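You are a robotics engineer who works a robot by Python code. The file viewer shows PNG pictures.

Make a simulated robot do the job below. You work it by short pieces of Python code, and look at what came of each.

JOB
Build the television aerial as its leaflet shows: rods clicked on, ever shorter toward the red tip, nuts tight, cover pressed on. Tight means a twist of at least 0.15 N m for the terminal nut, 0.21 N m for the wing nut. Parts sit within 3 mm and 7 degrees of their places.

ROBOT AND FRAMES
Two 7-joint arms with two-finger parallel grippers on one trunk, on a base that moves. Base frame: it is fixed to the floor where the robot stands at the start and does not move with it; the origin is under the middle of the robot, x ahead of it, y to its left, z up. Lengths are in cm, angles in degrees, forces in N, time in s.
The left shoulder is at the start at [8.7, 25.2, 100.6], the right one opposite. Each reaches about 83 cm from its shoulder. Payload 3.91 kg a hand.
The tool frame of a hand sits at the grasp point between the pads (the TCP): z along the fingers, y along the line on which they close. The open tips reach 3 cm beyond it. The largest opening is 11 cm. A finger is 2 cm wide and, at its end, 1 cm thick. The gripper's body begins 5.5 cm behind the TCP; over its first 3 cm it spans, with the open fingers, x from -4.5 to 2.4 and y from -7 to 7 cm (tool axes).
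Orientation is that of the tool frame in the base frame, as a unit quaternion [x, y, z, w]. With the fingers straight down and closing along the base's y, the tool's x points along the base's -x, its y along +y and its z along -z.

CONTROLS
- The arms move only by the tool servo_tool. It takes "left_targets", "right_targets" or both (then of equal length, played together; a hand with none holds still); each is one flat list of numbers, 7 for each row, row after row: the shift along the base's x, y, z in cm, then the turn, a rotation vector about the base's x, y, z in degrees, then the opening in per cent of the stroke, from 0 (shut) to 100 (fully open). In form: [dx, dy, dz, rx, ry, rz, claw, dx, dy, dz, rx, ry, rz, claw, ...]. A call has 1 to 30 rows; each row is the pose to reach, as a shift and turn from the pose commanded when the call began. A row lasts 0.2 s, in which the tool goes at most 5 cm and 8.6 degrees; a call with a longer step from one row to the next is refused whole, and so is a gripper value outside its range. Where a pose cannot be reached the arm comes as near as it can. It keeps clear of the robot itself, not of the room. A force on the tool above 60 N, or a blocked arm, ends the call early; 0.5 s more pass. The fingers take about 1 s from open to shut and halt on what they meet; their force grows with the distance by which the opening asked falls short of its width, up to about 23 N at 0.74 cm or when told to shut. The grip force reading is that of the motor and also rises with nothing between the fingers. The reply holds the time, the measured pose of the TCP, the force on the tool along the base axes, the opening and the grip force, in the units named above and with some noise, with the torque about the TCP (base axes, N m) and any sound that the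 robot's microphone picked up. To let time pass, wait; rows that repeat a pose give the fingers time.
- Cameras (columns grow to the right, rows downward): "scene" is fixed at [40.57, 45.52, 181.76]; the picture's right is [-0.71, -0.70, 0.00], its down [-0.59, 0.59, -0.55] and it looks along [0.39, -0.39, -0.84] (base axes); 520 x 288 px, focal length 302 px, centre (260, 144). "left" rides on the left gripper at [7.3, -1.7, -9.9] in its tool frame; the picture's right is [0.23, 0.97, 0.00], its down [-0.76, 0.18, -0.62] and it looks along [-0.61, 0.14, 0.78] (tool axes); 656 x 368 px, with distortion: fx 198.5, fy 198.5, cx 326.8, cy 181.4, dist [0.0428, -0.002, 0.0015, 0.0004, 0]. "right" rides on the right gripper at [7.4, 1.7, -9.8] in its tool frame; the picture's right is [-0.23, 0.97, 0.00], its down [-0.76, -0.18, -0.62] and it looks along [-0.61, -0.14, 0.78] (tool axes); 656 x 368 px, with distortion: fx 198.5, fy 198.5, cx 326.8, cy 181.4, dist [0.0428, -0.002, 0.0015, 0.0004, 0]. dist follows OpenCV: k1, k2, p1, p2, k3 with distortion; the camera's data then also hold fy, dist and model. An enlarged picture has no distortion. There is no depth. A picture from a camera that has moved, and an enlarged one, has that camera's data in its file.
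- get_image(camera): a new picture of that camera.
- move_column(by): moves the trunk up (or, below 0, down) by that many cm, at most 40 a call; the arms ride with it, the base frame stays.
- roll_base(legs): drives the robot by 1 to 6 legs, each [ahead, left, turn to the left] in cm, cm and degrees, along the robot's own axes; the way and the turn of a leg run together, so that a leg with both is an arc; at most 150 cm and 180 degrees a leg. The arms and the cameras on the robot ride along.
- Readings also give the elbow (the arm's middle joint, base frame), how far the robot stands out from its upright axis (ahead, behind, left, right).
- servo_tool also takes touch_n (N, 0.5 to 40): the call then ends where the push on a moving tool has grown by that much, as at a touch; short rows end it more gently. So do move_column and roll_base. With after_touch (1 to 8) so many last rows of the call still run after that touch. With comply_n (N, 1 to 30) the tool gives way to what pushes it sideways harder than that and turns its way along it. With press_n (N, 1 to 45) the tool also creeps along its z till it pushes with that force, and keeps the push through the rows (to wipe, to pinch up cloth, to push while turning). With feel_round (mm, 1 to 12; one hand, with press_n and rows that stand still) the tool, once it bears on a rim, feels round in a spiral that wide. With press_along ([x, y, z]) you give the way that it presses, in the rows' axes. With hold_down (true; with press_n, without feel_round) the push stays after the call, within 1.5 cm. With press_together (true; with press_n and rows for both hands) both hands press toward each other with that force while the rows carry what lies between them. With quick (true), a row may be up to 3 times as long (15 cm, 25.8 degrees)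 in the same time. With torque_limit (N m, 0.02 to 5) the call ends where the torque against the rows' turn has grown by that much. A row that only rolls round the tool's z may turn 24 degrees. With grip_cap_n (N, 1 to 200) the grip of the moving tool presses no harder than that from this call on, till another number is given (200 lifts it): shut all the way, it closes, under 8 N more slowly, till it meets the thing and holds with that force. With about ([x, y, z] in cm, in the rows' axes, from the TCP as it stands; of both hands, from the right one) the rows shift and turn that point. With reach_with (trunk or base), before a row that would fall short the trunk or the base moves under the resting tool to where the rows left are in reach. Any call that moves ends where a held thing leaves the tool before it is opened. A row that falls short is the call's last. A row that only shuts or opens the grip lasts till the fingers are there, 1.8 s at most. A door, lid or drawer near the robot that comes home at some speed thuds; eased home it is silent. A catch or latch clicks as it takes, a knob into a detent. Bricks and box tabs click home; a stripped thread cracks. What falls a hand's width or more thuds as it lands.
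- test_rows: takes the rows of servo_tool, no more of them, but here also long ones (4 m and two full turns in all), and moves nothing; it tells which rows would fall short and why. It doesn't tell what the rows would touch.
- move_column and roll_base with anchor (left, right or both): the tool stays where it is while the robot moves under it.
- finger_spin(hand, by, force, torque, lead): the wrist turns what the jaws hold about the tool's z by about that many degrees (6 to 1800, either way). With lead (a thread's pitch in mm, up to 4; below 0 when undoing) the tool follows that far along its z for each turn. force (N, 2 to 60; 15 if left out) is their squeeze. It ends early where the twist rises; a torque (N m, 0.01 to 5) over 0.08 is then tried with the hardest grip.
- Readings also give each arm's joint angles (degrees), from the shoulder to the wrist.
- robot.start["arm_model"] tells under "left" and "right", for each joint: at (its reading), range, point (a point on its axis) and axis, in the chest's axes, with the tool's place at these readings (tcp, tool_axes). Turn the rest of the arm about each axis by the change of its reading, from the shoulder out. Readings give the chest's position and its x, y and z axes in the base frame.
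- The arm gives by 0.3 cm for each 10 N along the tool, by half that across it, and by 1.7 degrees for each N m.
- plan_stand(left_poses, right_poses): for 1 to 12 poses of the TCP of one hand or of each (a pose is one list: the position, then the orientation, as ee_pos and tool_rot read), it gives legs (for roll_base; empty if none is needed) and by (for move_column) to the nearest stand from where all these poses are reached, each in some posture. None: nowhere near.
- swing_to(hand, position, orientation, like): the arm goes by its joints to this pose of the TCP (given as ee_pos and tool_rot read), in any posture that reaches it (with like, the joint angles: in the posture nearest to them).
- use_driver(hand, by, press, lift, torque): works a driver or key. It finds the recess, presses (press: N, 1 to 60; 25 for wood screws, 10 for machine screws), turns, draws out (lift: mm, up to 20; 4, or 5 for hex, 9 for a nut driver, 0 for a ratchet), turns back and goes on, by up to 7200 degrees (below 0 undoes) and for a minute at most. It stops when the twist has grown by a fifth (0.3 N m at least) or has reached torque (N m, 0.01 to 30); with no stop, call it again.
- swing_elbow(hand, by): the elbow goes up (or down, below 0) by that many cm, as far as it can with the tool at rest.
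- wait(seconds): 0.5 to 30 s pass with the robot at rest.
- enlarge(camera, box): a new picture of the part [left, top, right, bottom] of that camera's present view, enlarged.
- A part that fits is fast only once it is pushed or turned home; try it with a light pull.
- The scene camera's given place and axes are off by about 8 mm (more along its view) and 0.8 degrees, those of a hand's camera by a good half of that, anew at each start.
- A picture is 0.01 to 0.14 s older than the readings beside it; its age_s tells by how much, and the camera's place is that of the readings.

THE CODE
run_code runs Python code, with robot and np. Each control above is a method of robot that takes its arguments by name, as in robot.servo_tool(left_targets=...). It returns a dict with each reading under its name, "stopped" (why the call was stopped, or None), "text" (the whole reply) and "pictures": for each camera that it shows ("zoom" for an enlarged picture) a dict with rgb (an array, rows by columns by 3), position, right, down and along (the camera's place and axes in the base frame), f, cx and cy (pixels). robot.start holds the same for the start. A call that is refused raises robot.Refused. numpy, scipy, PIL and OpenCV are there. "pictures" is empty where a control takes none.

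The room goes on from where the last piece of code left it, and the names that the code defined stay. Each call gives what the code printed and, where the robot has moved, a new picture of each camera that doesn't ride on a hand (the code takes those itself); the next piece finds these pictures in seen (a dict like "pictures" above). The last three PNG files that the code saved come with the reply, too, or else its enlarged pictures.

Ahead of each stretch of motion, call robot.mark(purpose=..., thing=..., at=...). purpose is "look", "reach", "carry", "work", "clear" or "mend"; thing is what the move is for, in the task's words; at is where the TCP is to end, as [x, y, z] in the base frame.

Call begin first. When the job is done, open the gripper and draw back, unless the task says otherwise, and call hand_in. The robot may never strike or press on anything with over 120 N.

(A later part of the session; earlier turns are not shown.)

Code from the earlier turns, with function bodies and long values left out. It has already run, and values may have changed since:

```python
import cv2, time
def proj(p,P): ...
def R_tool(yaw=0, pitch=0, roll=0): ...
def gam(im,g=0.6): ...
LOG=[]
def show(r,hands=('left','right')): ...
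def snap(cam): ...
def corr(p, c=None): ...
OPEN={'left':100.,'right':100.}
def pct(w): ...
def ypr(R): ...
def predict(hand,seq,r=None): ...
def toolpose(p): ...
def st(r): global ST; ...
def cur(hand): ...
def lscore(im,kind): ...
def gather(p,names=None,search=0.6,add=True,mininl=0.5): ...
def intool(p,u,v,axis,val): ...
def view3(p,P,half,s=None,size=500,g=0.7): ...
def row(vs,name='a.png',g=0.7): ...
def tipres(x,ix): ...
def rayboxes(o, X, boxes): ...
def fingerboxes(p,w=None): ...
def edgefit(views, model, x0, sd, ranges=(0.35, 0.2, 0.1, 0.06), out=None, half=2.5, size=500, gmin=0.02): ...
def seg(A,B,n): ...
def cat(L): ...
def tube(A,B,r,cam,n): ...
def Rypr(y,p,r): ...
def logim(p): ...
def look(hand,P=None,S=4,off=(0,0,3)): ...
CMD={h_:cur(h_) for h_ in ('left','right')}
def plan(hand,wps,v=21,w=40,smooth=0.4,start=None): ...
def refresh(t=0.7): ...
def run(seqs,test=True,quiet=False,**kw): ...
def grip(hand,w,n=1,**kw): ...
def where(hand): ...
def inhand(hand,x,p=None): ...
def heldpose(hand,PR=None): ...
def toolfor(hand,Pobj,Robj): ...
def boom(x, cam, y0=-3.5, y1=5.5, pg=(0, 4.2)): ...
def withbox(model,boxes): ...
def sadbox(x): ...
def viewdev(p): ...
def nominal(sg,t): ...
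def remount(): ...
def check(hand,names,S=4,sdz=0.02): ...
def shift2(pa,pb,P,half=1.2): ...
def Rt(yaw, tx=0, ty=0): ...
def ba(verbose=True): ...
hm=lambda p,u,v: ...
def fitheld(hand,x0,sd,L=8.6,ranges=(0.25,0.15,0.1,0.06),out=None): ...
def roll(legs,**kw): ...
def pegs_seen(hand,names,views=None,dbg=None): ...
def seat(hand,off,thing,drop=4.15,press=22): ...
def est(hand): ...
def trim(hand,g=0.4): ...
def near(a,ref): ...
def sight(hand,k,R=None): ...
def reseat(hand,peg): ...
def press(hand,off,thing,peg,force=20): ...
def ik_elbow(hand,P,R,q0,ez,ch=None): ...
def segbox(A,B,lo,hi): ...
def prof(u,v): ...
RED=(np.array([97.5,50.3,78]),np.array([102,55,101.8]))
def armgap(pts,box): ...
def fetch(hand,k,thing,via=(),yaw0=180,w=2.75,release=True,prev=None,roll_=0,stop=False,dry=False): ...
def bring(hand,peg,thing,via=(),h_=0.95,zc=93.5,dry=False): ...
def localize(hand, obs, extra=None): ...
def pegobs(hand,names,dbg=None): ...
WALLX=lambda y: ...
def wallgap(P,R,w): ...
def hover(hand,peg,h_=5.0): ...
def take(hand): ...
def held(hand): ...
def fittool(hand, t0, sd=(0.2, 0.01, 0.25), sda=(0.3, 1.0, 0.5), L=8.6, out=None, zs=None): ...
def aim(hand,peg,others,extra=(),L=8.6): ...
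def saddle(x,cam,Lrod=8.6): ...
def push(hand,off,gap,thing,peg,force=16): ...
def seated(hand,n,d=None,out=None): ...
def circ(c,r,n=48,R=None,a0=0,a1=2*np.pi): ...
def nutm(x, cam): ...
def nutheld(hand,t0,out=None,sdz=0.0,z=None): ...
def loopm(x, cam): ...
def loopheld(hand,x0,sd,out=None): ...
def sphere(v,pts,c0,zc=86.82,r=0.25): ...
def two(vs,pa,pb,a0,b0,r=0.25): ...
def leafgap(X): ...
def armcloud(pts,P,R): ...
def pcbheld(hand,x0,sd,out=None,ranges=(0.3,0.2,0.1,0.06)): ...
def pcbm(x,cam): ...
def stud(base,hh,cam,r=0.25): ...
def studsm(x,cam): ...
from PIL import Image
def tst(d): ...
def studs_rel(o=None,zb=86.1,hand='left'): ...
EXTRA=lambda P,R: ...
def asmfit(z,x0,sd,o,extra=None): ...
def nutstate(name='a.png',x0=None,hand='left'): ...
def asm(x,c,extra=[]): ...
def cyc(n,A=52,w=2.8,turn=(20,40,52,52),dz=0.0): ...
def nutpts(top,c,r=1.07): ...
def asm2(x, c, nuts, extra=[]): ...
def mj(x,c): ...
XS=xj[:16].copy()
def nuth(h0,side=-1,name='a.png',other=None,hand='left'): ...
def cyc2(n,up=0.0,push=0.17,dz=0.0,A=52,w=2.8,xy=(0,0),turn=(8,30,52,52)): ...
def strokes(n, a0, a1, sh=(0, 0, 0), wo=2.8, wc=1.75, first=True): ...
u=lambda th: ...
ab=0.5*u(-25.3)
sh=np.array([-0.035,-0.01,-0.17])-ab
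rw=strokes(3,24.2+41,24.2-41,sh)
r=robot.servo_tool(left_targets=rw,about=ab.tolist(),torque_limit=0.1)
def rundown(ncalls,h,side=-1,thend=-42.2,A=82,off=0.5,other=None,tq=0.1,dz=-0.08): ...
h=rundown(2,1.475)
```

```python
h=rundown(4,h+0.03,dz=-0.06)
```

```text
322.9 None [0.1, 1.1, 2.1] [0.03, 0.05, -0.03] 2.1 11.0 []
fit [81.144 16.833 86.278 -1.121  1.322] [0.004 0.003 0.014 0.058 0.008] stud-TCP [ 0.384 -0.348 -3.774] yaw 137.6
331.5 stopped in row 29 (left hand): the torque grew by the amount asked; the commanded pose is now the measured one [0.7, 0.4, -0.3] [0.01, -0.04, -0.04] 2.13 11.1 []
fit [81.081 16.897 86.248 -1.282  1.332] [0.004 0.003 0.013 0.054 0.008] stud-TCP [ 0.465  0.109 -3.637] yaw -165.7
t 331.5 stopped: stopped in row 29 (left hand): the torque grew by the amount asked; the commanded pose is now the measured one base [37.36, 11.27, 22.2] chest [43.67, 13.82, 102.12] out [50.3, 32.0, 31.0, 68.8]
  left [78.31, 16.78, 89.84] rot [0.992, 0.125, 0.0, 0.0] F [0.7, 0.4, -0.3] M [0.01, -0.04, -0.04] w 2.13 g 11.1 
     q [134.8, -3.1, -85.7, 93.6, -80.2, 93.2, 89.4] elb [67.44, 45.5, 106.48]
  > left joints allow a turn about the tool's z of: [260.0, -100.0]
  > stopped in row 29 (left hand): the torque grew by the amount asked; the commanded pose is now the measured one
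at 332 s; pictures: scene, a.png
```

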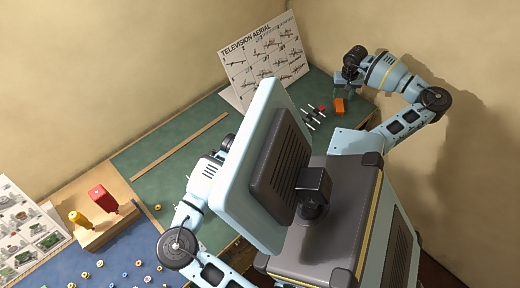

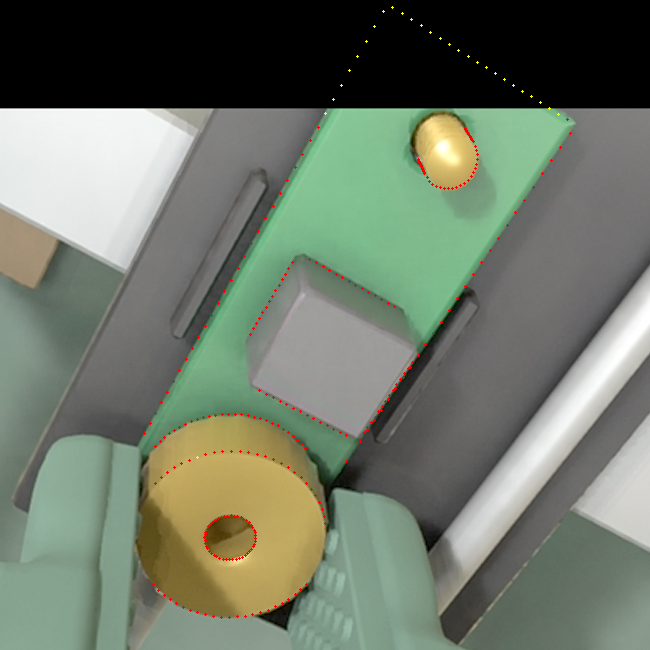

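```python
ab=np.array([0.465,0.109,0])
rw=[0,0,0,0,0,0,0]
for a in np.arange(4,54,4): rw+=[0,0,0,0,0,-float(a),0]
rw+=[0,0,0,0,0,-52,0]*2
r=robot.servo_tool(left_targets=rw,about=ab.tolist(),torque_limit=0.2); st(r); show(r,['left'])
x,P,z=nuth(1.3)
```

```text
t 336.7 stopped: stopped in row 13 (left hand): the torque grew by the amount asked; the commanded pose is now the measured one base [37.36, 11.27, 22.2] chest [43.68, 13.84, 102.11] out [48.8, 31.9, 31.0, 68.8]
  left [78.46, 17.28, 89.98] rot [0.966, -0.257, 0.0, -0.002] F [1.0, 1.1, 0.4] M [0.0, 0.04, -0.08] w 1.98 g 20.0 
     q [132.8, -2.7, -83.8, 94.0, -82.1, 95.5, 45.5] elb [68.02, 46.1, 105.43]
  > left joints allow a turn about the tool's z of: [210.0, -130.0]
  > stopped in row 13 (left hand): the torque grew by the amount asked; the commanded pose is now the measured one
fit [80.974 16.894 86.226 -1.068  1.335] [0.005 0.002 0.015 0.046 0.007] stud-TCP [ 0.422 -0.238 -3.686] yaw 150.2
at 337 s; pictures: scene, a.png
```

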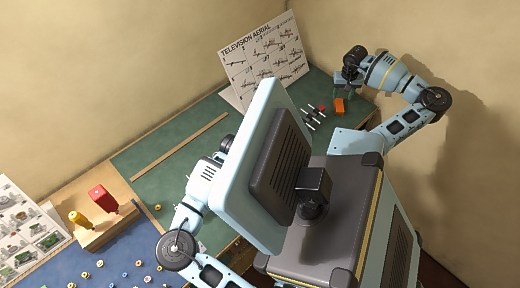

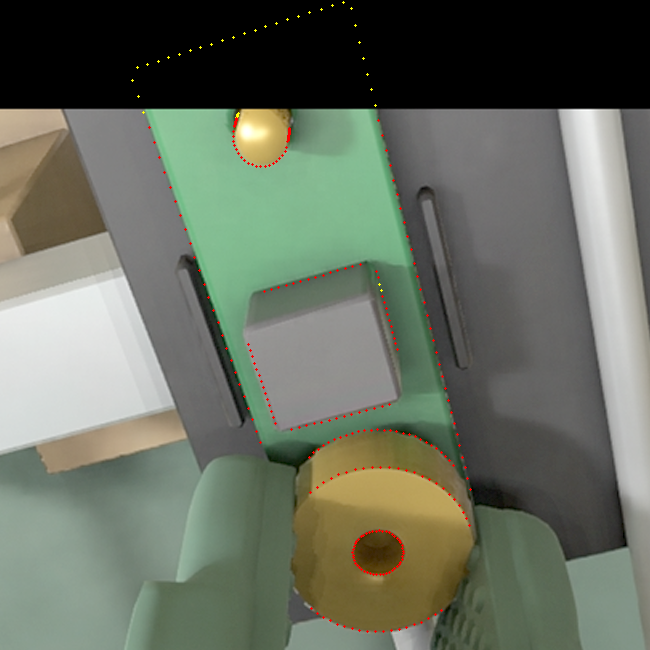

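```python
ab=np.array([0.422,-0.238,0])
rw=[]
for a in (2,4,6,8,8,8,8,8): rw+=[0,0,0,0,0,-a,0]
r=robot.servo_tool(left_targets=rw,about=ab.tolist(),torque_limit=0.4); st(r); show(r,['left']); print(r['text'])
x,P,z=nuth(1.3)
```

```text
t 339.1 stopped: None base [37.36, 11.27, 22.2] chest [43.67, 13.84, 102.11] out [48.1, 31.9, 30.9, 68.8]
  left [78.42, 17.29, 89.8] rot [0.948, -0.318, 0.001, 0.0] F [0.9, -0.3, 0.2] M [0.0, -0.03, 0.18] w 1.98 g 20.1 
     q [132.4, -2.6, -83.4, 94.1, -82.5, 95.7, 38.2] elb [67.55, 46.02, 105.28]
  > left joints allow a turn about the tool's z of: [210.0, -150.0]
time_s: 339.1
left_ee_pos: [78.42, 17.29, 89.8]
left_tool_rot: [0.948, -0.318, 0.001, 0.0]
left_ft_force: [0.9, -0.3, 0.2]
left_mean force: [0.56, -0.17, 0.29]
left_moment: [0.0, -0.03, 0.18]
left_width: 1.98
left_grip_force: 20.1
left_joint angles: [132.4, -2.6, -83.4, 94.1, -82.5, 95.7, 38.2]
left_elbow: [67.55, 46.02, 105.28]
right_ee_pos: [77.22, -41.64, 88.53]
right_tool_rot: [0.404, 0.915, -0.001, 0.002]
right_ft_force: [-0.1, -1.1, -0.2]
right_mean force: [0.12, 0.17, 0.04]
right_moment: [0.02, -0.01, 0.04]
right_width: 5.39
right_grip_force: 0.0
right_joint angles: [110.7, 133.1, -74.7, 113.4, -79.4, 90.0, -128.4]
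right_elbow: [46.6, -40.84, 107.23]
left joints allow a turn about the tool's z of: [210.0, -150.0]
trunk travel left (down, up): [-26.9, 24.5]
robot x, y, heading: [37.36, 11.27, 22.2]
stands out: [48.1, 31.9, 30.9, 68.8]
chest position: [43.67, 13.84, 102.11]
chest axes: [[0.7558, 0.3099, -0.5767], [-0.3794, 0.9252, 0.0], [0.5336, 0.2188, 0.8169]]
fit [81.069 17.026 86.199 -1.071  1.312] [0.005 0.003 0.014 0.052 0.008] stud-TCP [ 0.404 -0.3   -3.639] yaw 142.9
at 339 s; pictures: scene, a.png
```

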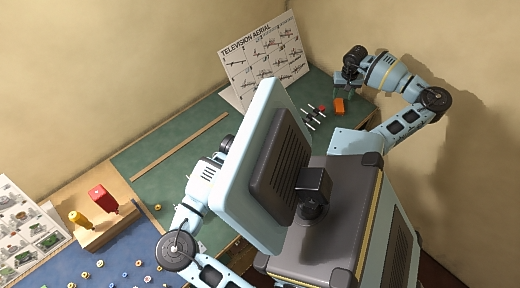

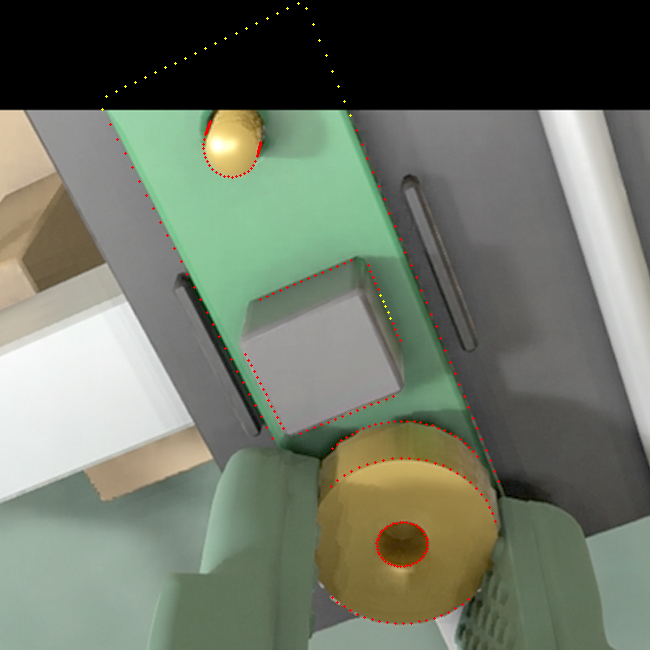

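```python
print([round(l['left_moment'][2],2) for l in LOG[-45:-12]], np.std([l['right_moment'][2] for l in LOG[-14:]]))
def twist(n=3,hand='left'):
    v=[]
    for k in range(n):
        r=robot.wait(seconds=0.5); v.append(r[hand+'_moment'][2])
    st(r); print(v,np.mean(v),r[hand+'_mean force'] if hand+'_mean force' in r else ''); return np.mean(v)
twist(3)
```

```text
[-0.05, 0.02, 0.02, 0.0, 0.07, -0.02, 0.05, 0.01, 0.01, 0.01, -0.06, 0.0, 0.0, 0.0, -0.01, 0.02, 0.0, -0.01, 0.01, 0.02, -0.01, 0.01, 0.01, 0.0, -0.02, 0.03, -0.03, 0.01, 0.0, -0.01, 0.0, -0.01, 0.0] 0.020701966780270625
[0.11, 0.08, 0.07] 0.08666666666666667 [0.22, 0.17, 0.47]
at 341 s; pictures: scene
```

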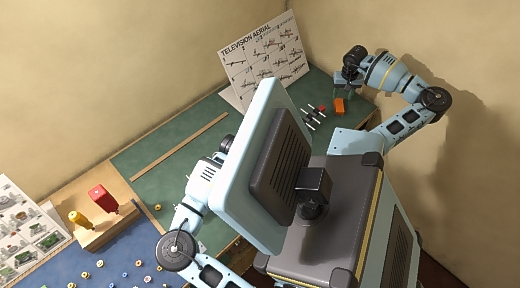

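```python
CMD['left']=est('left'); OPEN['left']=0
P0,R0=CMD['left']; N2=np.array([94.6,42.06]); print(P0,ypr(R0))
Ry=R_tool(190); offx=0.45*u(10)
seq=[(P0,R0,pct(3.3))]+plan('left',[(P0+[0,0,3.0],None,3.3,10),([83,24,95],R_tool(160),3.3),([92,38,93],R_tool(186),3.3),([*(N2+offx[:2]),88.5],Ry,3.3),([*(N2+offx[:2]),85],Ry,3.3,8)],start=(P0,R0,pct(3.3)))
print(len(seq),tst({'left':seq}))
pr_=predict('left',seq+[(np.r_[N2+offx[:2],82],Ry,0)]); print([armgap(p[2],RED) for p in pr_]); print(pr_[-1][0].round(0),pr_[-1][1],np.round(pr_[-1][2][3],1))
```

```text
[78.401 17.294 89.817] [142.799  -0.042  -0.15 ]
15 every row is in reach
[20.6, 20.7, 20.9, 21.2, 21.7, 21.0, 18.7, 16.1, 13.3, 10.6, 7.6, 5.0, 3.8, 3.5, 3.4, 3.1]
[125.   8. -90.  55. -90.  90.  34.] 3.796999523428651e-05 [ 65.8  52.1 101. ]
at 341 s; pictures: scene
```

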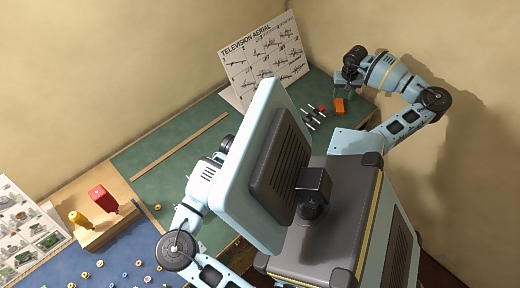

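```python
Ry=R_tool(176); offx=0.45*u(-4)
seq=[(P0,R0,pct(3.3))]+plan('left',[(P0+[0,0,3.0],None,3.3,10),([83,24,95],R_tool(155),3.3),([92,38,93],R_tool(173),3.3),([*(N2+offx[:2]),88.5],Ry,3.3),([*(N2+offx[:2]),85],Ry,3.3,8)],start=(P0,R0,pct(3.3)))
robot.mark(purpose='reach',thing='second terminal nut',at=[*(N2+offx[:2]),82.0])
r=run({'left':seq})
zn2=look('left',np.r_[N2,79.5],6); o=[]
x,e=edgefit([zn2],nutm,[*N2,78.95,1.07,0.86,0.285,0,0],[.5,.5,.3,0.002,0.02,0.01,1,1],out=o,half=2.5,size=600,ranges=(0.5,0.3,0.15,0.08,0.05)); print(x.round(3),e.round(3),cur('left')[0])
Image.fromarray(np.hstack([o[0],cv2.resize(gam(snap('left')['rgb'],0.7),(1070,600))])).save('a.png')
```

```text
t 344.2 stopped: None base [37.36, 11.27, 22.2] chest [43.68, 13.83, 102.11] out [75.1, 31.9, 33.7, 68.8]
  left [94.94, 42.12, 85.01] rot [0.999, -0.037, -0.003, 0.001] F [0.5, 0.0, -0.6] M [0.02, 0.0, 0.01] w 3.28 g 0.0 
     q [127.2, 7.7, -87.5, 53.8, -89.9, 93.6, 19.7] elb [65.76, 51.59, 102.37]
  > left joints allow a turn about the tool's z of: [190.0, -150.0]
[94.478 42.059 78.735  1.07   0.879  0.28   0.271 -0.036] [0.024 0.006 0.048 0.002 0.012 0.003 0.3   0.313] [95.131 42.062 84.972]
at 344 s; pictures: scene, a.png
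```

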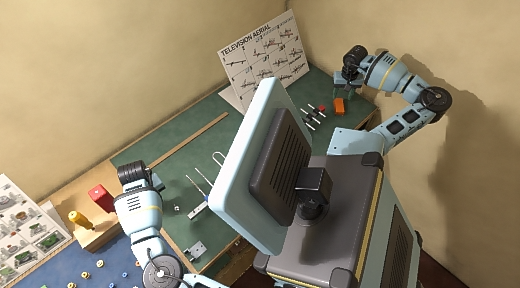

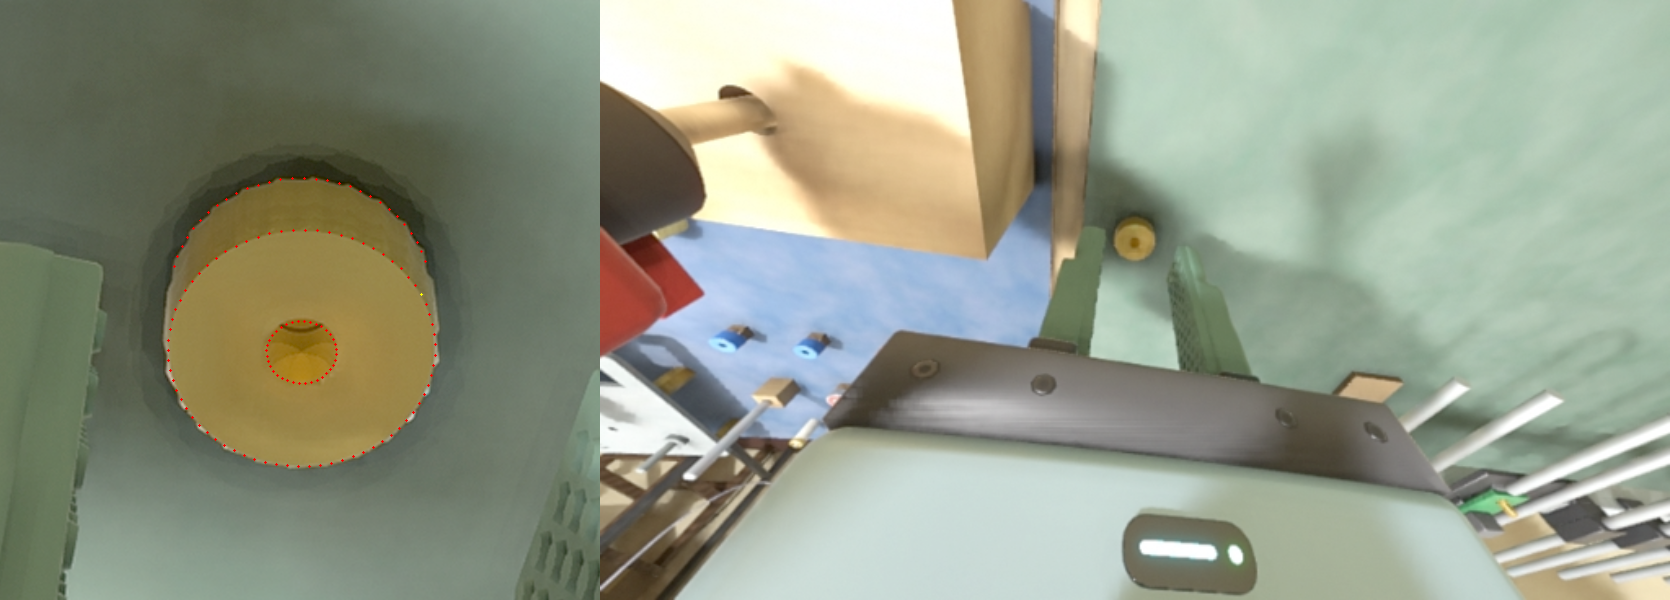

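```python
P0,R0=CMD['left']; P1=P0+[-0.22,0.0,-3.1]
seq=plan('left',[(P0+[-0.22,0,-1.5],None,3.3,7),(P1,None,3.3,5)])
r=run({'left':seq+[(P1,R0,0)]},quiet=True)
show(r,['left']); o=[]; t=nutheld('left',[-0.45,0,2.25],o,sdz=0.2); print(t.round(3)); Image.fromarray(o[0]).save('a.png')
```

```text
t 346.0 stopped: None base [37.36, 11.27, 22.2] chest [43.67, 13.84, 102.11] out [74.8, 31.9, 34.1, 68.8]
  left [94.84, 42.12, 81.89] rot [0.999, -0.036, -0.004, 0.0] F [0.4, -0.3, 0.9] M [-0.02, -0.01, 0.04] w 2.1 g 23.3 
     q [124.4, 8.5, -88.5, 55.7, -91.2, 91.0, 20.7] elb [65.8, 51.97, 100.69]
  > left joints allow a turn about the tool's z of: [190.0, -150.0]
[-0.342  0.031  2.2   -0.134 -0.638  1.08 ]
at 346 s; pictures: scene, a.png
```

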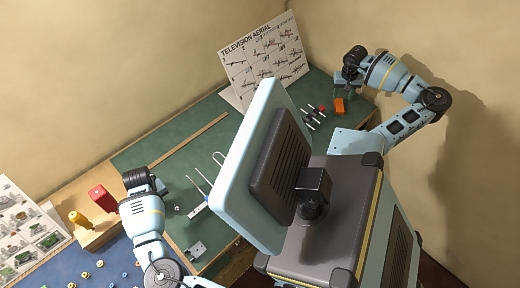

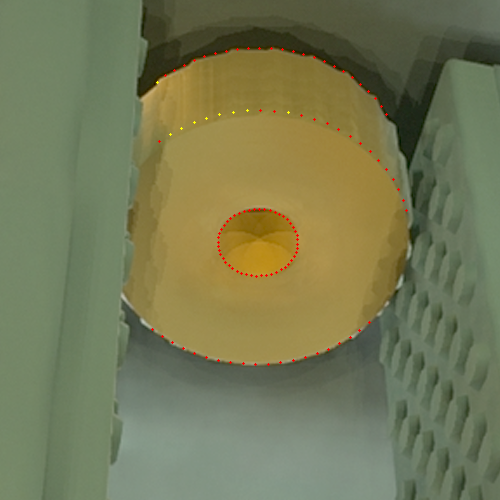

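```python
trim('left',0.6); P0,R0=CMD['left']; S1=np.array([83.265,16.91]); Ry=R_tool(216); T1=np.r_[S1,0]+0.36*u(36)
seq=plan('left',[(P0+[-0.3,-0.3,4],None,None,14),([92,37,92.5],R_tool(184),None),([85,21,95],R_tool(211),None),(T1+[0,0,94.5],Ry,None,12),(T1+[0,0,92.8],Ry,None,6)])
ex=[(T1+[0,0,89.6],Ry,0),(np.r_[S1,89.6]+0.5*u(41),R_tool(220),0),(np.r_[S1,89.6]+0.5*u(0),R_tool(180),0),(np.r_[S1,89.6]+0.5*u(-42),R_tool(137),0)]
print(len(seq),tst({'left':seq+ex})); print([armgap(p[2],RED) for p in predict('left',seq)])
```

```text
13 every row is in reach
[3.3, 3.9, 6.2, 9.3, 12.0, 14.9, 17.7, 20.3, 21.5, 21.5, 21.5, 21.3, 21.2]
at 346 s; pictures: scene
```

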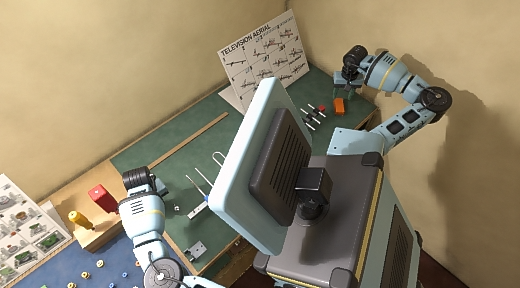

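```python
robot.mark(purpose='carry',thing='second terminal nut',at=list(T1+[0,0,90]))
r=run({'left':seq})
def boardrel(name='a.png',nuts={-1:1.32},held=True):
    z=look('left',np.r_[82.0,16.92,86.8],4); P,R=toolpose(z); o=[]
    ex_=[(P+R.apply([tN[0],0,2.65]),R,(1.12,1.1,0.5))] if held else []
    x,e=edgefit([z],lambda x,c:asm2(np.r_[x[:4],XS[4:]],c,nuts,ex_),XS[:4],[.3,.3,.2,.5],out=o,half=3.8,size=650,ranges=(0.3,0.2,0.12,0.08,0.05))
    d=Rypr(x[3],0,0).apply([2.195,0,0]); t=nutheld('left',tN,o,sdz=0.1)
    print('fit',x.round(3),e.round(3),'tool',P.round(2),np.round(ypr(R),1),'s1-TCP',(x[:3]+d-P).round(3),'nut in hand',t.round(3),'\n s1-nut',(x[:3]+d-P-R.apply(t[:3])).round(3))
    Image.fromarray(np.hstack([o[0],cv2.resize(o[1],(650,650))])).save(name); return x[:3]+d-P-R.apply(t[:3]),z
tN=[-0.36,0.03,2.23]
dd,z5=boardrel()
```

```text
t 349.0 stopped: None base [37.36, 11.27, 22.2] chest [43.72, 13.77, 102.01] out [54.4, 32.0, 31.3, 68.8]
  left [83.62, 17.01, 92.78] rot [0.952, 0.306, 0.002, -0.002] F [-0.3, 0.2, -0.6] M [0.0, 0.0, -0.01] w 2.1 g 22.9 
     q [137.1, -7.2, -84.2, 78.7, -79.4, 96.6, 100.5] elb [68.02, 43.05, 107.78]
  > left joints allow a turn about the tool's z of: [270.0, -70.0]
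fit [81.117 16.847 86.336 -1.166] [0.006 0.005 0.018 0.061] tool [83.55 16.92 92.91] [-144.4   -0.2   -0.2] s1-TCP [-0.235 -0.122 -6.573] nut in hand [-0.307  0.029  2.155 -0.314 -1.103  1.074] 
 s1-nut [-0.003  0.071 -4.417]
at 349 s; pictures: scene, a.png
```

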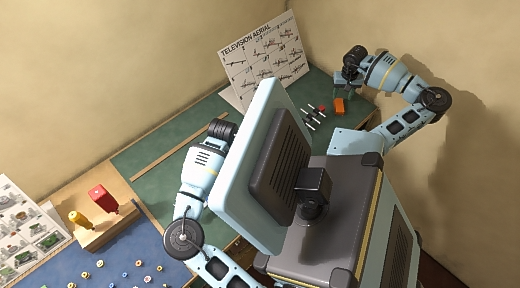

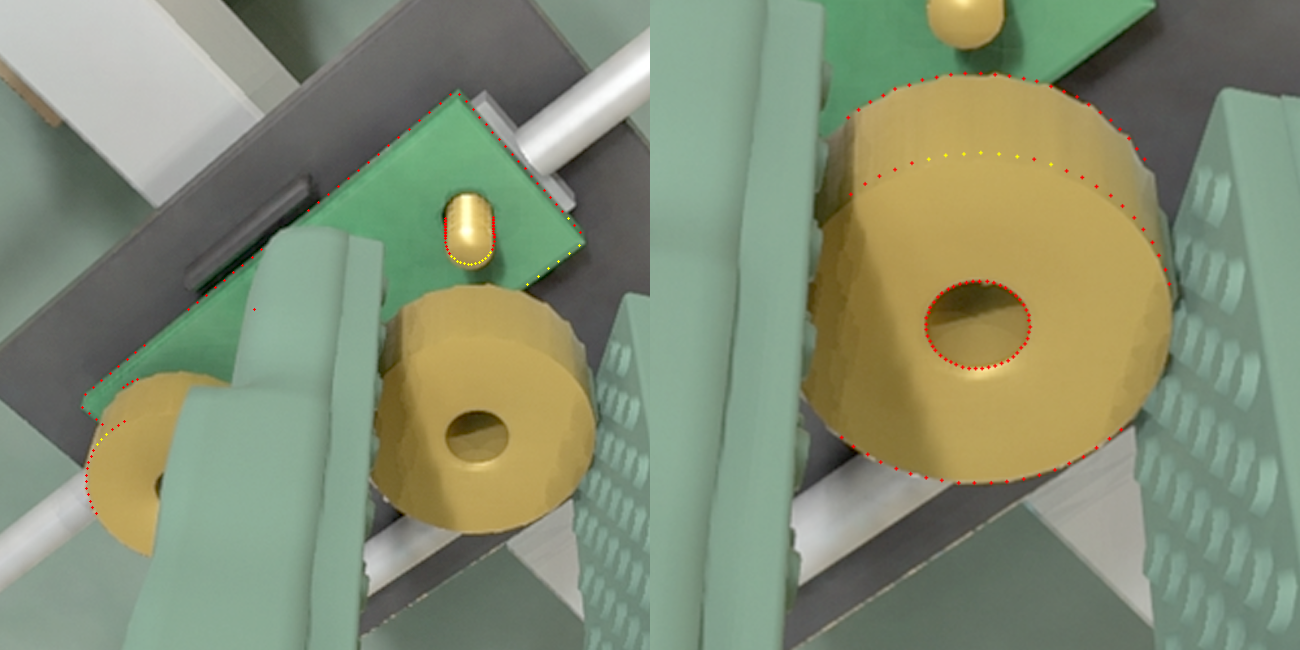

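```python
P0,R0=CMD['left']; s=np.array([0,0.06,0])
seq=[(P0+s-[0,0,d],R0,0) for d in (0.5,1.0,1.5,1.9,2.2,2.4,2.6,2.8,3.0,3.2,3.4)]
r=run({'left':seq},touch_n=4)
dd,z5=boardrel()
```

```text
t 351.4 stopped: stopped in row 9 (left hand): the force on the tool changed by as much as was asked; the commanded pose now lies on the row's line, as far along as the tool got base [37.36, 11.27, 22.2] chest [43.71, 13.77, 102.01] out [54.5, 32.0, 31.3, 68.8]
  left [83.59, 17.18, 90.41] rot [0.95, 0.311, 0.001, -0.002] F [0.1, -0.5, 0.5] M [0.0, -0.02, 0.0] w 2.1 g 22.9 
     q [135.0, -6.7, -86.0, 80.1, -81.1, 94.7, 101.3] elb [68.28, 43.74, 106.45]
  > left joints allow a turn about the tool's z of: [270.0, -70.0]
  > stopped in row 9 (left hand): the force on the tool changed by as much as was asked; the commanded pose now lies on the row's line, as far along as the tool got
fit [81.02  16.992 86.246 -0.878] [0.009 0.007 0.02  0.076] tool [83.53 17.28 90.43] [-143.7   -0.1   -0.2] s1-TCP [-0.32  -0.322 -4.182] nut in hand [-0.319  0.03   2.166 -0.167 -1.325  1.08 ] 
 s1-nut [-0.082 -0.116 -2.015]
at 351 s; pictures: scene, a.png
```

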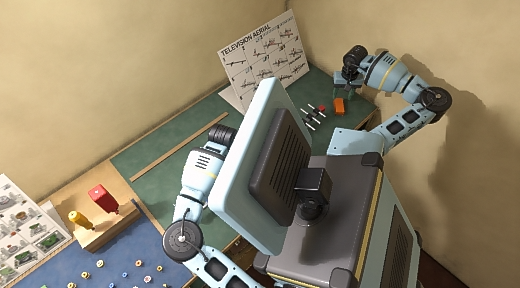

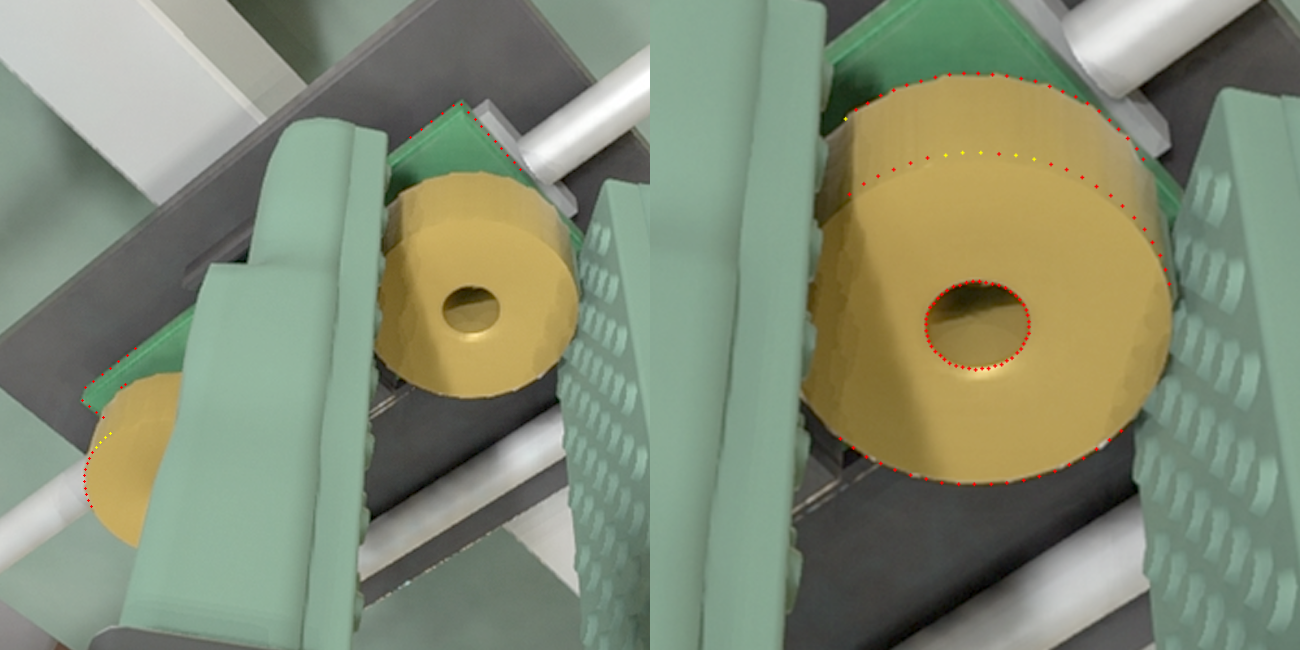

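```python
P0,R0=CMD['left']; s=np.array([-0.07,-0.11,0])
seq=[(P0+s*0.6+[0,0,0.05],R0,0),(P0+s+[0,0,0.05],R0,0),(P0+s,R0,0)]+[(P0+s-[0,0,d],R0,0) for d in (0.12,0.24,0.36,0.48,0.6,0.72,0.84)]
r=run({'left':seq},touch_n=5)
dd,z5=boardrel()
```

```text
t 353.9 stopped: stopped in row 10 (left hand): the force on the tool changed by as much as was asked; the commanded pose now lies on the row's line, as far along as the tool got base [37.36, 11.27, 22.2] chest [43.7, 13.75, 102.01] out [54.4, 32.0, 31.3, 68.8]
  left [83.36, 16.99, 89.98] rot [0.951, 0.31, 0.001, -0.002] F [-2.4, -1.2, 0.1] M [-0.06, -0.02, 0.0] w 2.09 g 22.6 
     q [134.5, -6.7, -86.3, 80.4, -81.4, 94.2, 101.6] elb [68.03, 43.42, 106.17]
  > left joints allow a turn about the tool's z of: [270.0, -70.0]
  > stopped in row 10 (left hand): the force on the tool changed by as much as was asked; the commanded pose now lies on the row's line, as far along as the tool got
fit [81.156 17.007 86.195 -0.95 ] [0.01  0.006 0.017 0.074] tool [83.56 17.09 89.89] [-143.9   -0.    -0.2] s1-TCP [-0.206 -0.117 -3.697] nut in hand [-0.332  0.026  2.183 -0.557 -1.777  1.081] 
 s1-nut [ 0.053  0.092 -1.514]
at 354 s; pictures: scene, a.png
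```

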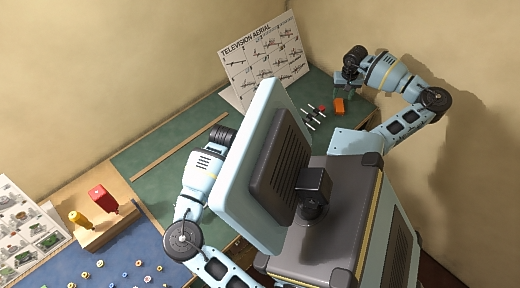

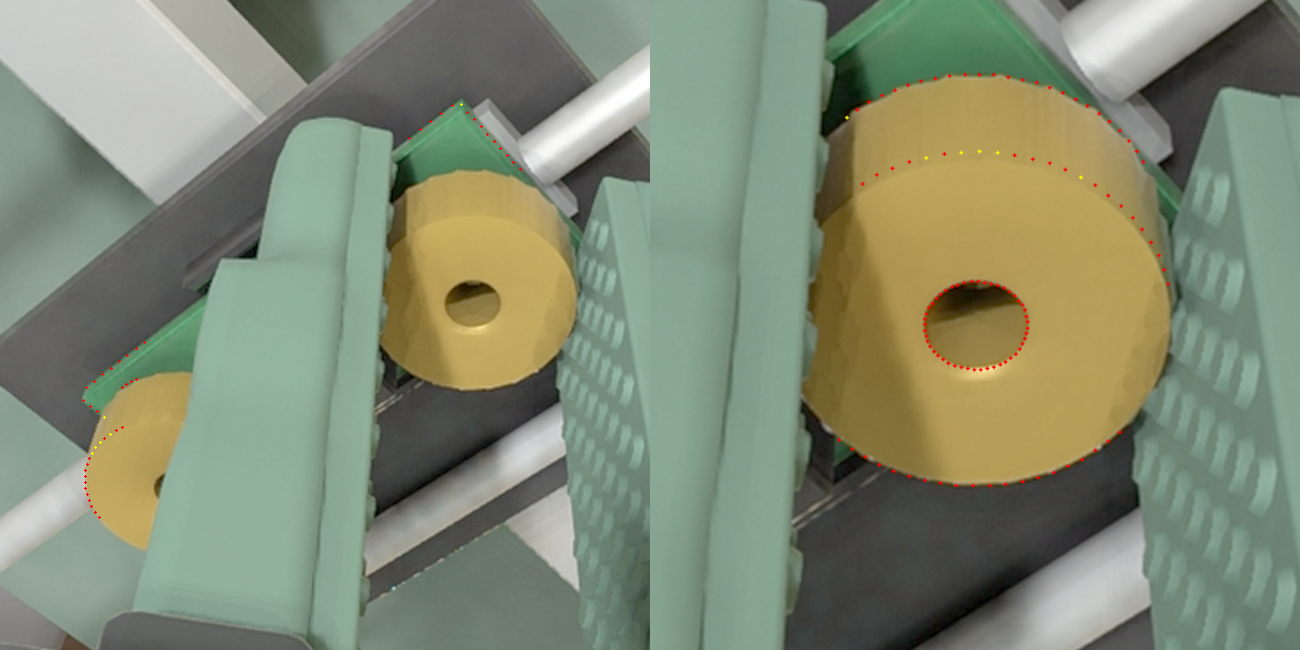

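```python
robot.mark(purpose='work',thing='second terminal nut',at=[83.6,16.7,89.9])
ab=-0.33*u(36.1); s=[-0.02,-0.01,-0.17]
rw=[*s,0,0,-6,0]
for a in (26,46,64,74,74): rw+=[*s,0,0,-a,0]
r=robot.servo_tool(left_targets=rw,about=ab.tolist(),torque_limit=0.12); st(r); show(r,['left'])
def nuth(h0,side=-1,name='a.png',other=None,hand='left'):
    z=look(hand,np.r_[81.05+side*0.9,16.92,86.8],4); P,R=toolpose(z); o=[]
    def m(x,c):
        nuts={side:x[4]}
        if other: nuts[-side]=other
        return asm2(np.r_[x[:4],XS[4:]],c,nuts)
    x,e=edgefit([z],m,np.r_[XS[:4],h0],[.15,.15,.15,.3,.2],out=o,half=3.8,size=650,ranges=(0.25,0.2,0.12,0.08,0.05))
    d=Rypr(x[3],0,0).apply([2.195,0,0]); print('fit',x.round(3),e.round(3),'stud-TCP',(x[:3]+side*d-P).round(3),'yaw',round(ypr(R)[0],1))
    Image.fromarray(o[0]).save(name); return x,P,z
x,P,z6=nuth(1.55,1,other=1.32)
```

```text
t 355.4 stopped: None base [37.36, 11.27, 22.2] chest [43.69, 13.76, 102.01] out [52.5, 32.0, 31.4, 68.8]
  left [83.31, 16.73, 89.93] rot [0.946, -0.325, 0.002, 0.0] F [-0.3, 0.0, 4.7] M [-0.02, 0.07, -0.01] w 2.09 g 23.3 
     q [132.3, -7.3, -83.7, 80.3, -84.1, 96.4, 28.0] elb [68.64, 43.44, 105.21]
  > left joints allow a turn about the tool's z of: [200.0, -140.0]
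fit [81.066 16.916 86.446 -1.344  1.65 ] [0.009 0.004 0.015 0.065 0.007] stud-TCP [-0.118  0.131 -3.579] yaw 142.0
at 355 s; pictures: scene, a.png
```

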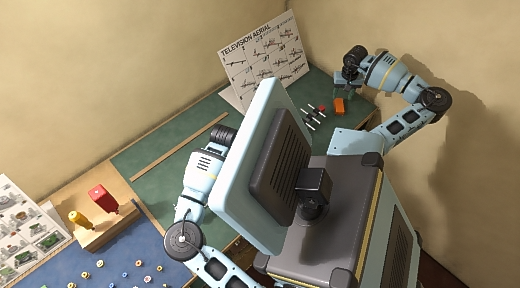

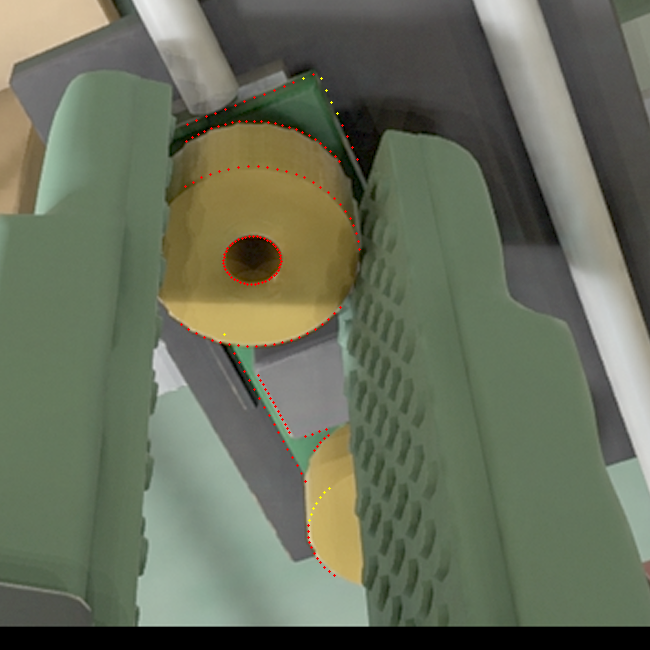

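```python
ab=-0.5*u(-38); sh=np.array([0,0,0.2])+(-0.33*u(-38))-ab; op=pct(2.8); cl=pct(1.6)
rw=[0,0,0,0,0,0,op]
for k in range(2):
    for a in ((8,31,54,70,79) if k==0 else (5,28,51,70,79)): rw+=[*sh,0,0,a,op]
    rw+=[*sh,0,0,79,cl]; s2_=sh-[0,0,0.14]
    for a in (71,49,27,9,-3): rw+=[*s2_,0,0,a,cl]
    if k==0: rw+=[*s2_,0,0,-3,op]
r=robot.servo_tool(left_targets=[float(v) for v in rw],about=ab.tolist(),torque_limit=0.12); st(r); show(r,['left'])
x,P,z7=nuth(1.6,1,other=1.32)
```

```text
t 362.7 stopped: None base [37.36, 11.27, 22.2] chest [43.7, 13.8, 102.01] out [52.1, 32.0, 31.4, 68.8]
  left [83.54, 16.63, 89.9] rot [0.936, -0.352, 0.002, -0.001] F [0.2, 1.6, 3.4] M [0.06, 0.04, 0.0] w 2.0 g 11.6 
     q [131.5, -7.8, -82.9, 79.8, -85.2, 97.1, 24.6] elb [68.36, 42.97, 104.88]
  > left joints allow a turn about the tool's z of: [190.0, -150.0]
fit [81.131 16.91  86.433 -0.53   1.365] [0.013 0.009 0.027 0.099 0.009] stud-TCP [-0.388  0.326 -3.496] yaw 138.6
at 363 s; pictures: scene, a.png
```

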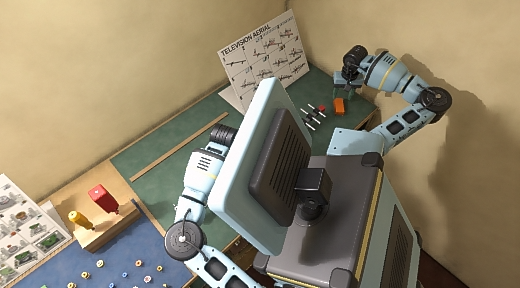

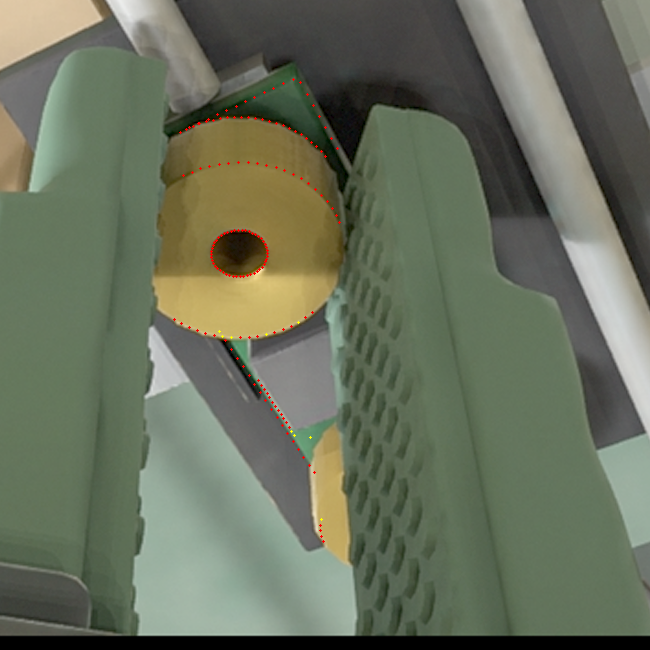

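```python
def sinktrack(zref,z):
    out=[]
    for Pw in ([84.05,15.85,86.25],[83.26,16.9,87.75],[80.6,17.6,87.3]):
        a=ortho_(zref,Pw,0.5); b=ortho_(z,Pw,1.0)
        m=cv2.matchTemplate(b,a,cv2.TM_CCOEFF_NORMED); _,v,_,l=cv2.minMaxLoc(m); out.append((np.array(l)-100)/200)
    return np.round(out[1]-out[0],3),np.round(out[2]-out[0],3)
def ortho_(p,Pw,half,s=200):
    n=int(2*half*s); g=(np.arange(n)-n/2)/s; X,Y=np.meshgrid(g,g); W=np.c_[X.ravel()+Pw[0],Y.ravel()+Pw[1],np.full(n*n,Pw[2])]
    uv=proj(corr(p),W).astype(np.float32); return cv2.remap(p['rgb'],uv[:,0].reshape(n,n),uv[:,1].reshape(n,n),cv2.INTER_CUBIC)
def rundown2(n,z0=0.0,dz=-0.05):
    for k in range(n):
        a=np.array(strokes(3,82,0,sh=(0,0,0),wc=1.65)).reshape(-1,7); zc=0
        for i,row_ in enumerate(a):
            if i%10==4: zc+=dz/3+(z0 if (i==4 and k==0) else 0)
            row_[2]=zc
        r=robot.servo_tool(left_targets=a.ravel().tolist(),about=(-0.5*u(-41.3)).tolist(),torque_limit=0.1)
        st(r); print(r['time_s'],r['stopped'],r['left_ee_pos'],r['left_ft_force'],r['left_moment'],r['left_width'],r['left_grip_force'],[l for l in r['text'].split('\n') if 'sound' in l or 'crack' in l])
        z=look('left',np.r_[81.95,16.92,86.8],4)
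        if r['stopped']: show(r,['left']); break
        print('  nut, block shift vs corner',sinktrack(z7,z))
    row([view3(z7,[82.5,16.9,87],3.5,size=600),view3(z,[82.5,16.9,87],3.5,size=600)]); return r
r=rundown2(3,z0=0.14)
```

```text
371.6 None [83.55, 16.63, 89.87] [1.2, 2.1, 0.1] [-0.04, 0.01, 0.02] 2.13 13.6 []
  nut, block shift vs corner (array([0.02, 0.  ]), array([-0.03 ,  0.025]))
380.4 None [83.59, 16.61, 89.74] [-1.1, 1.1, -0.1] [0.04, 0.02, 0.0] 2.14 13.6 []
  nut, block shift vs corner (array([ 0.06 , -0.015]), array([-0.015,  0.02 ]))
389.5 None [83.55, 16.64, 89.73] [-0.7, 4.0, -0.8] [0.04, 0.03, 0.02] 2.09 13.5 []
  nut, block shift vs corner (array([ 0.085, -0.03 ]), array([-0.015,  0.015]))
at 390 s; pictures: scene, a.png
```

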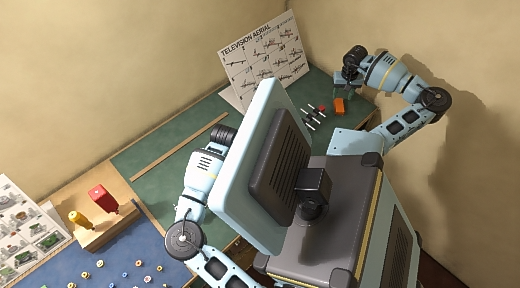

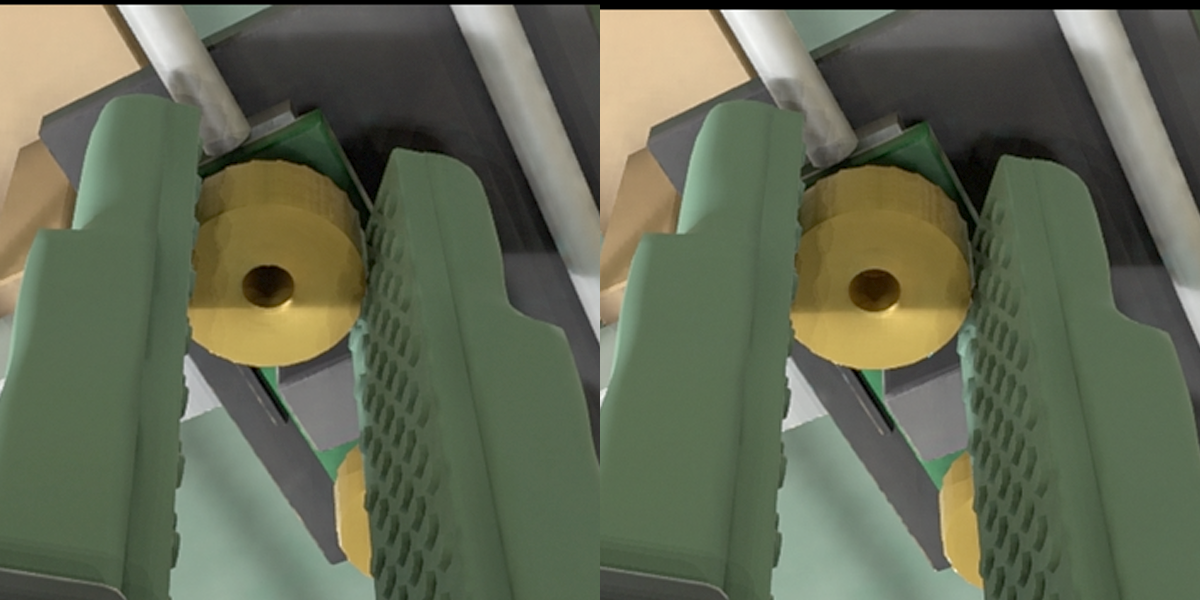

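```python
r=rundown2(3)
```

```text
399.1 None [83.59, 16.61, 89.79] [0.9, 1.6, 0.3] [0.02, -0.01, 0.03] 2.01 10.2 []
  nut, block shift vs corner (array([ 0.14 , -0.045]), array([0.01, 0.02]))
407.9 None [83.55, 16.64, 89.73] [1.1, 2.6, 0.2] [0.02, -0.01, 0.03] 2.12 13.2 []
  nut, block shift vs corner (array([ 0.16, -0.06]), array([0.  , 0.02]))
411.1 stopped in row 10 (left hand): the torque grew by the amount asked; the commanded pose is now the measured one [83.7, 16.98, 89.57] [0.3, 1.2, 0.0] [-0.07, -0.03, -0.11] 2.03 11.5 []
t 411.1 stopped: stopped in row 10 (left hand): the torque grew by the amount asked; the commanded pose is now the measured one base [37.36, 11.27, 22.2] chest [43.74, 13.82, 101.88] out [54.8, 32.0, 31.4, 68.8]
  left [83.7, 16.98, 89.57] rot [0.999, -0.034, -0.001, -0.003] F [0.3, 1.2, 0.0] M [-0.07, -0.03, -0.11] w 2.03 g 11.5 
     q [131.8, -7.5, -83.6, 79.8, -84.8, 96.8, 61.8] elb [68.41, 43.06, 104.95]
  > left joints allow a turn about the tool's z of: [230.0, -110.0]
  > stopped in row 10 (left hand): the torque grew by the amount asked; the commanded pose is now the measured one
at 411 s; pictures: scene, a.png
```

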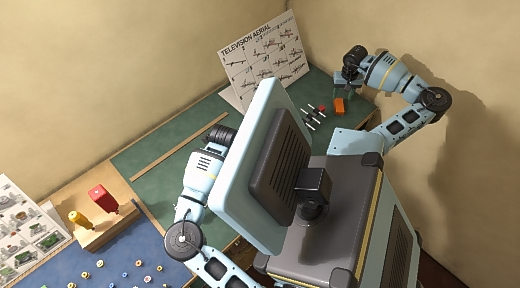

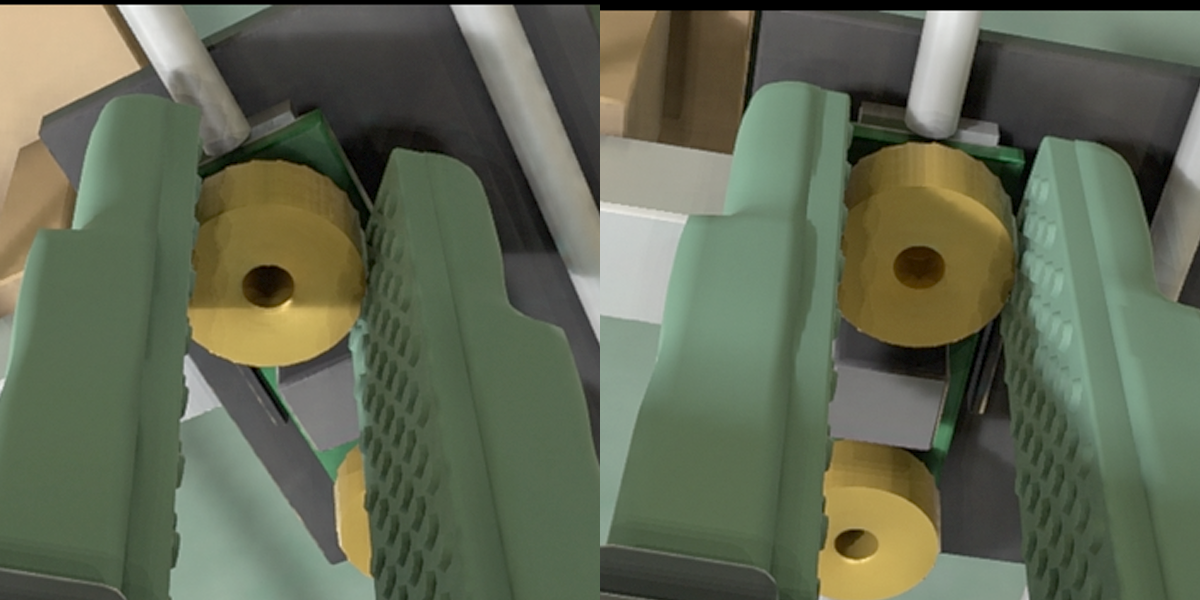

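```python
rw=[0,0,0,0,0,0,0]
for a in np.arange(4,37,4): rw+=[0,0,0,0,0,-float(a),0]
r=robot.servo_tool(left_targets=rw,about=(-0.5*u(-4)).tolist(),torque_limit=0.48); st(r); show(r,['left'])
z8=look('left',np.r_[81.95,16.92,86.8],4); print(sinktrack(z7,z8)); row([view3(z7,[82.5,16.9,87],3.5,size=600),view3(z8,[82.5,16.9,87],3.5,size=600)])
```

```text
t 414.9 stopped: None base [37.36, 11.27, 22.2] chest [43.74, 13.82, 101.88] out [52.4, 32.0, 31.4, 68.8]
  left [83.53, 16.59, 89.69] rot [0.942, -0.335, -0.001, -0.005] F [-0.4, -0.7, 1.3] M [-0.07, 0.03, 0.18] w 2.13 g 22.9 
     q [131.2, -8.0, -82.9, 79.6, -85.7, 97.7, 26.8] elb [68.21, 42.72, 104.69]
  > left joints allow a turn about the tool's z of: [190.0, -150.0]
(array([ 0.15, -0.06]), array([-0.01 ,  0.025]))
at 415 s; pictures: scene, a.png
```

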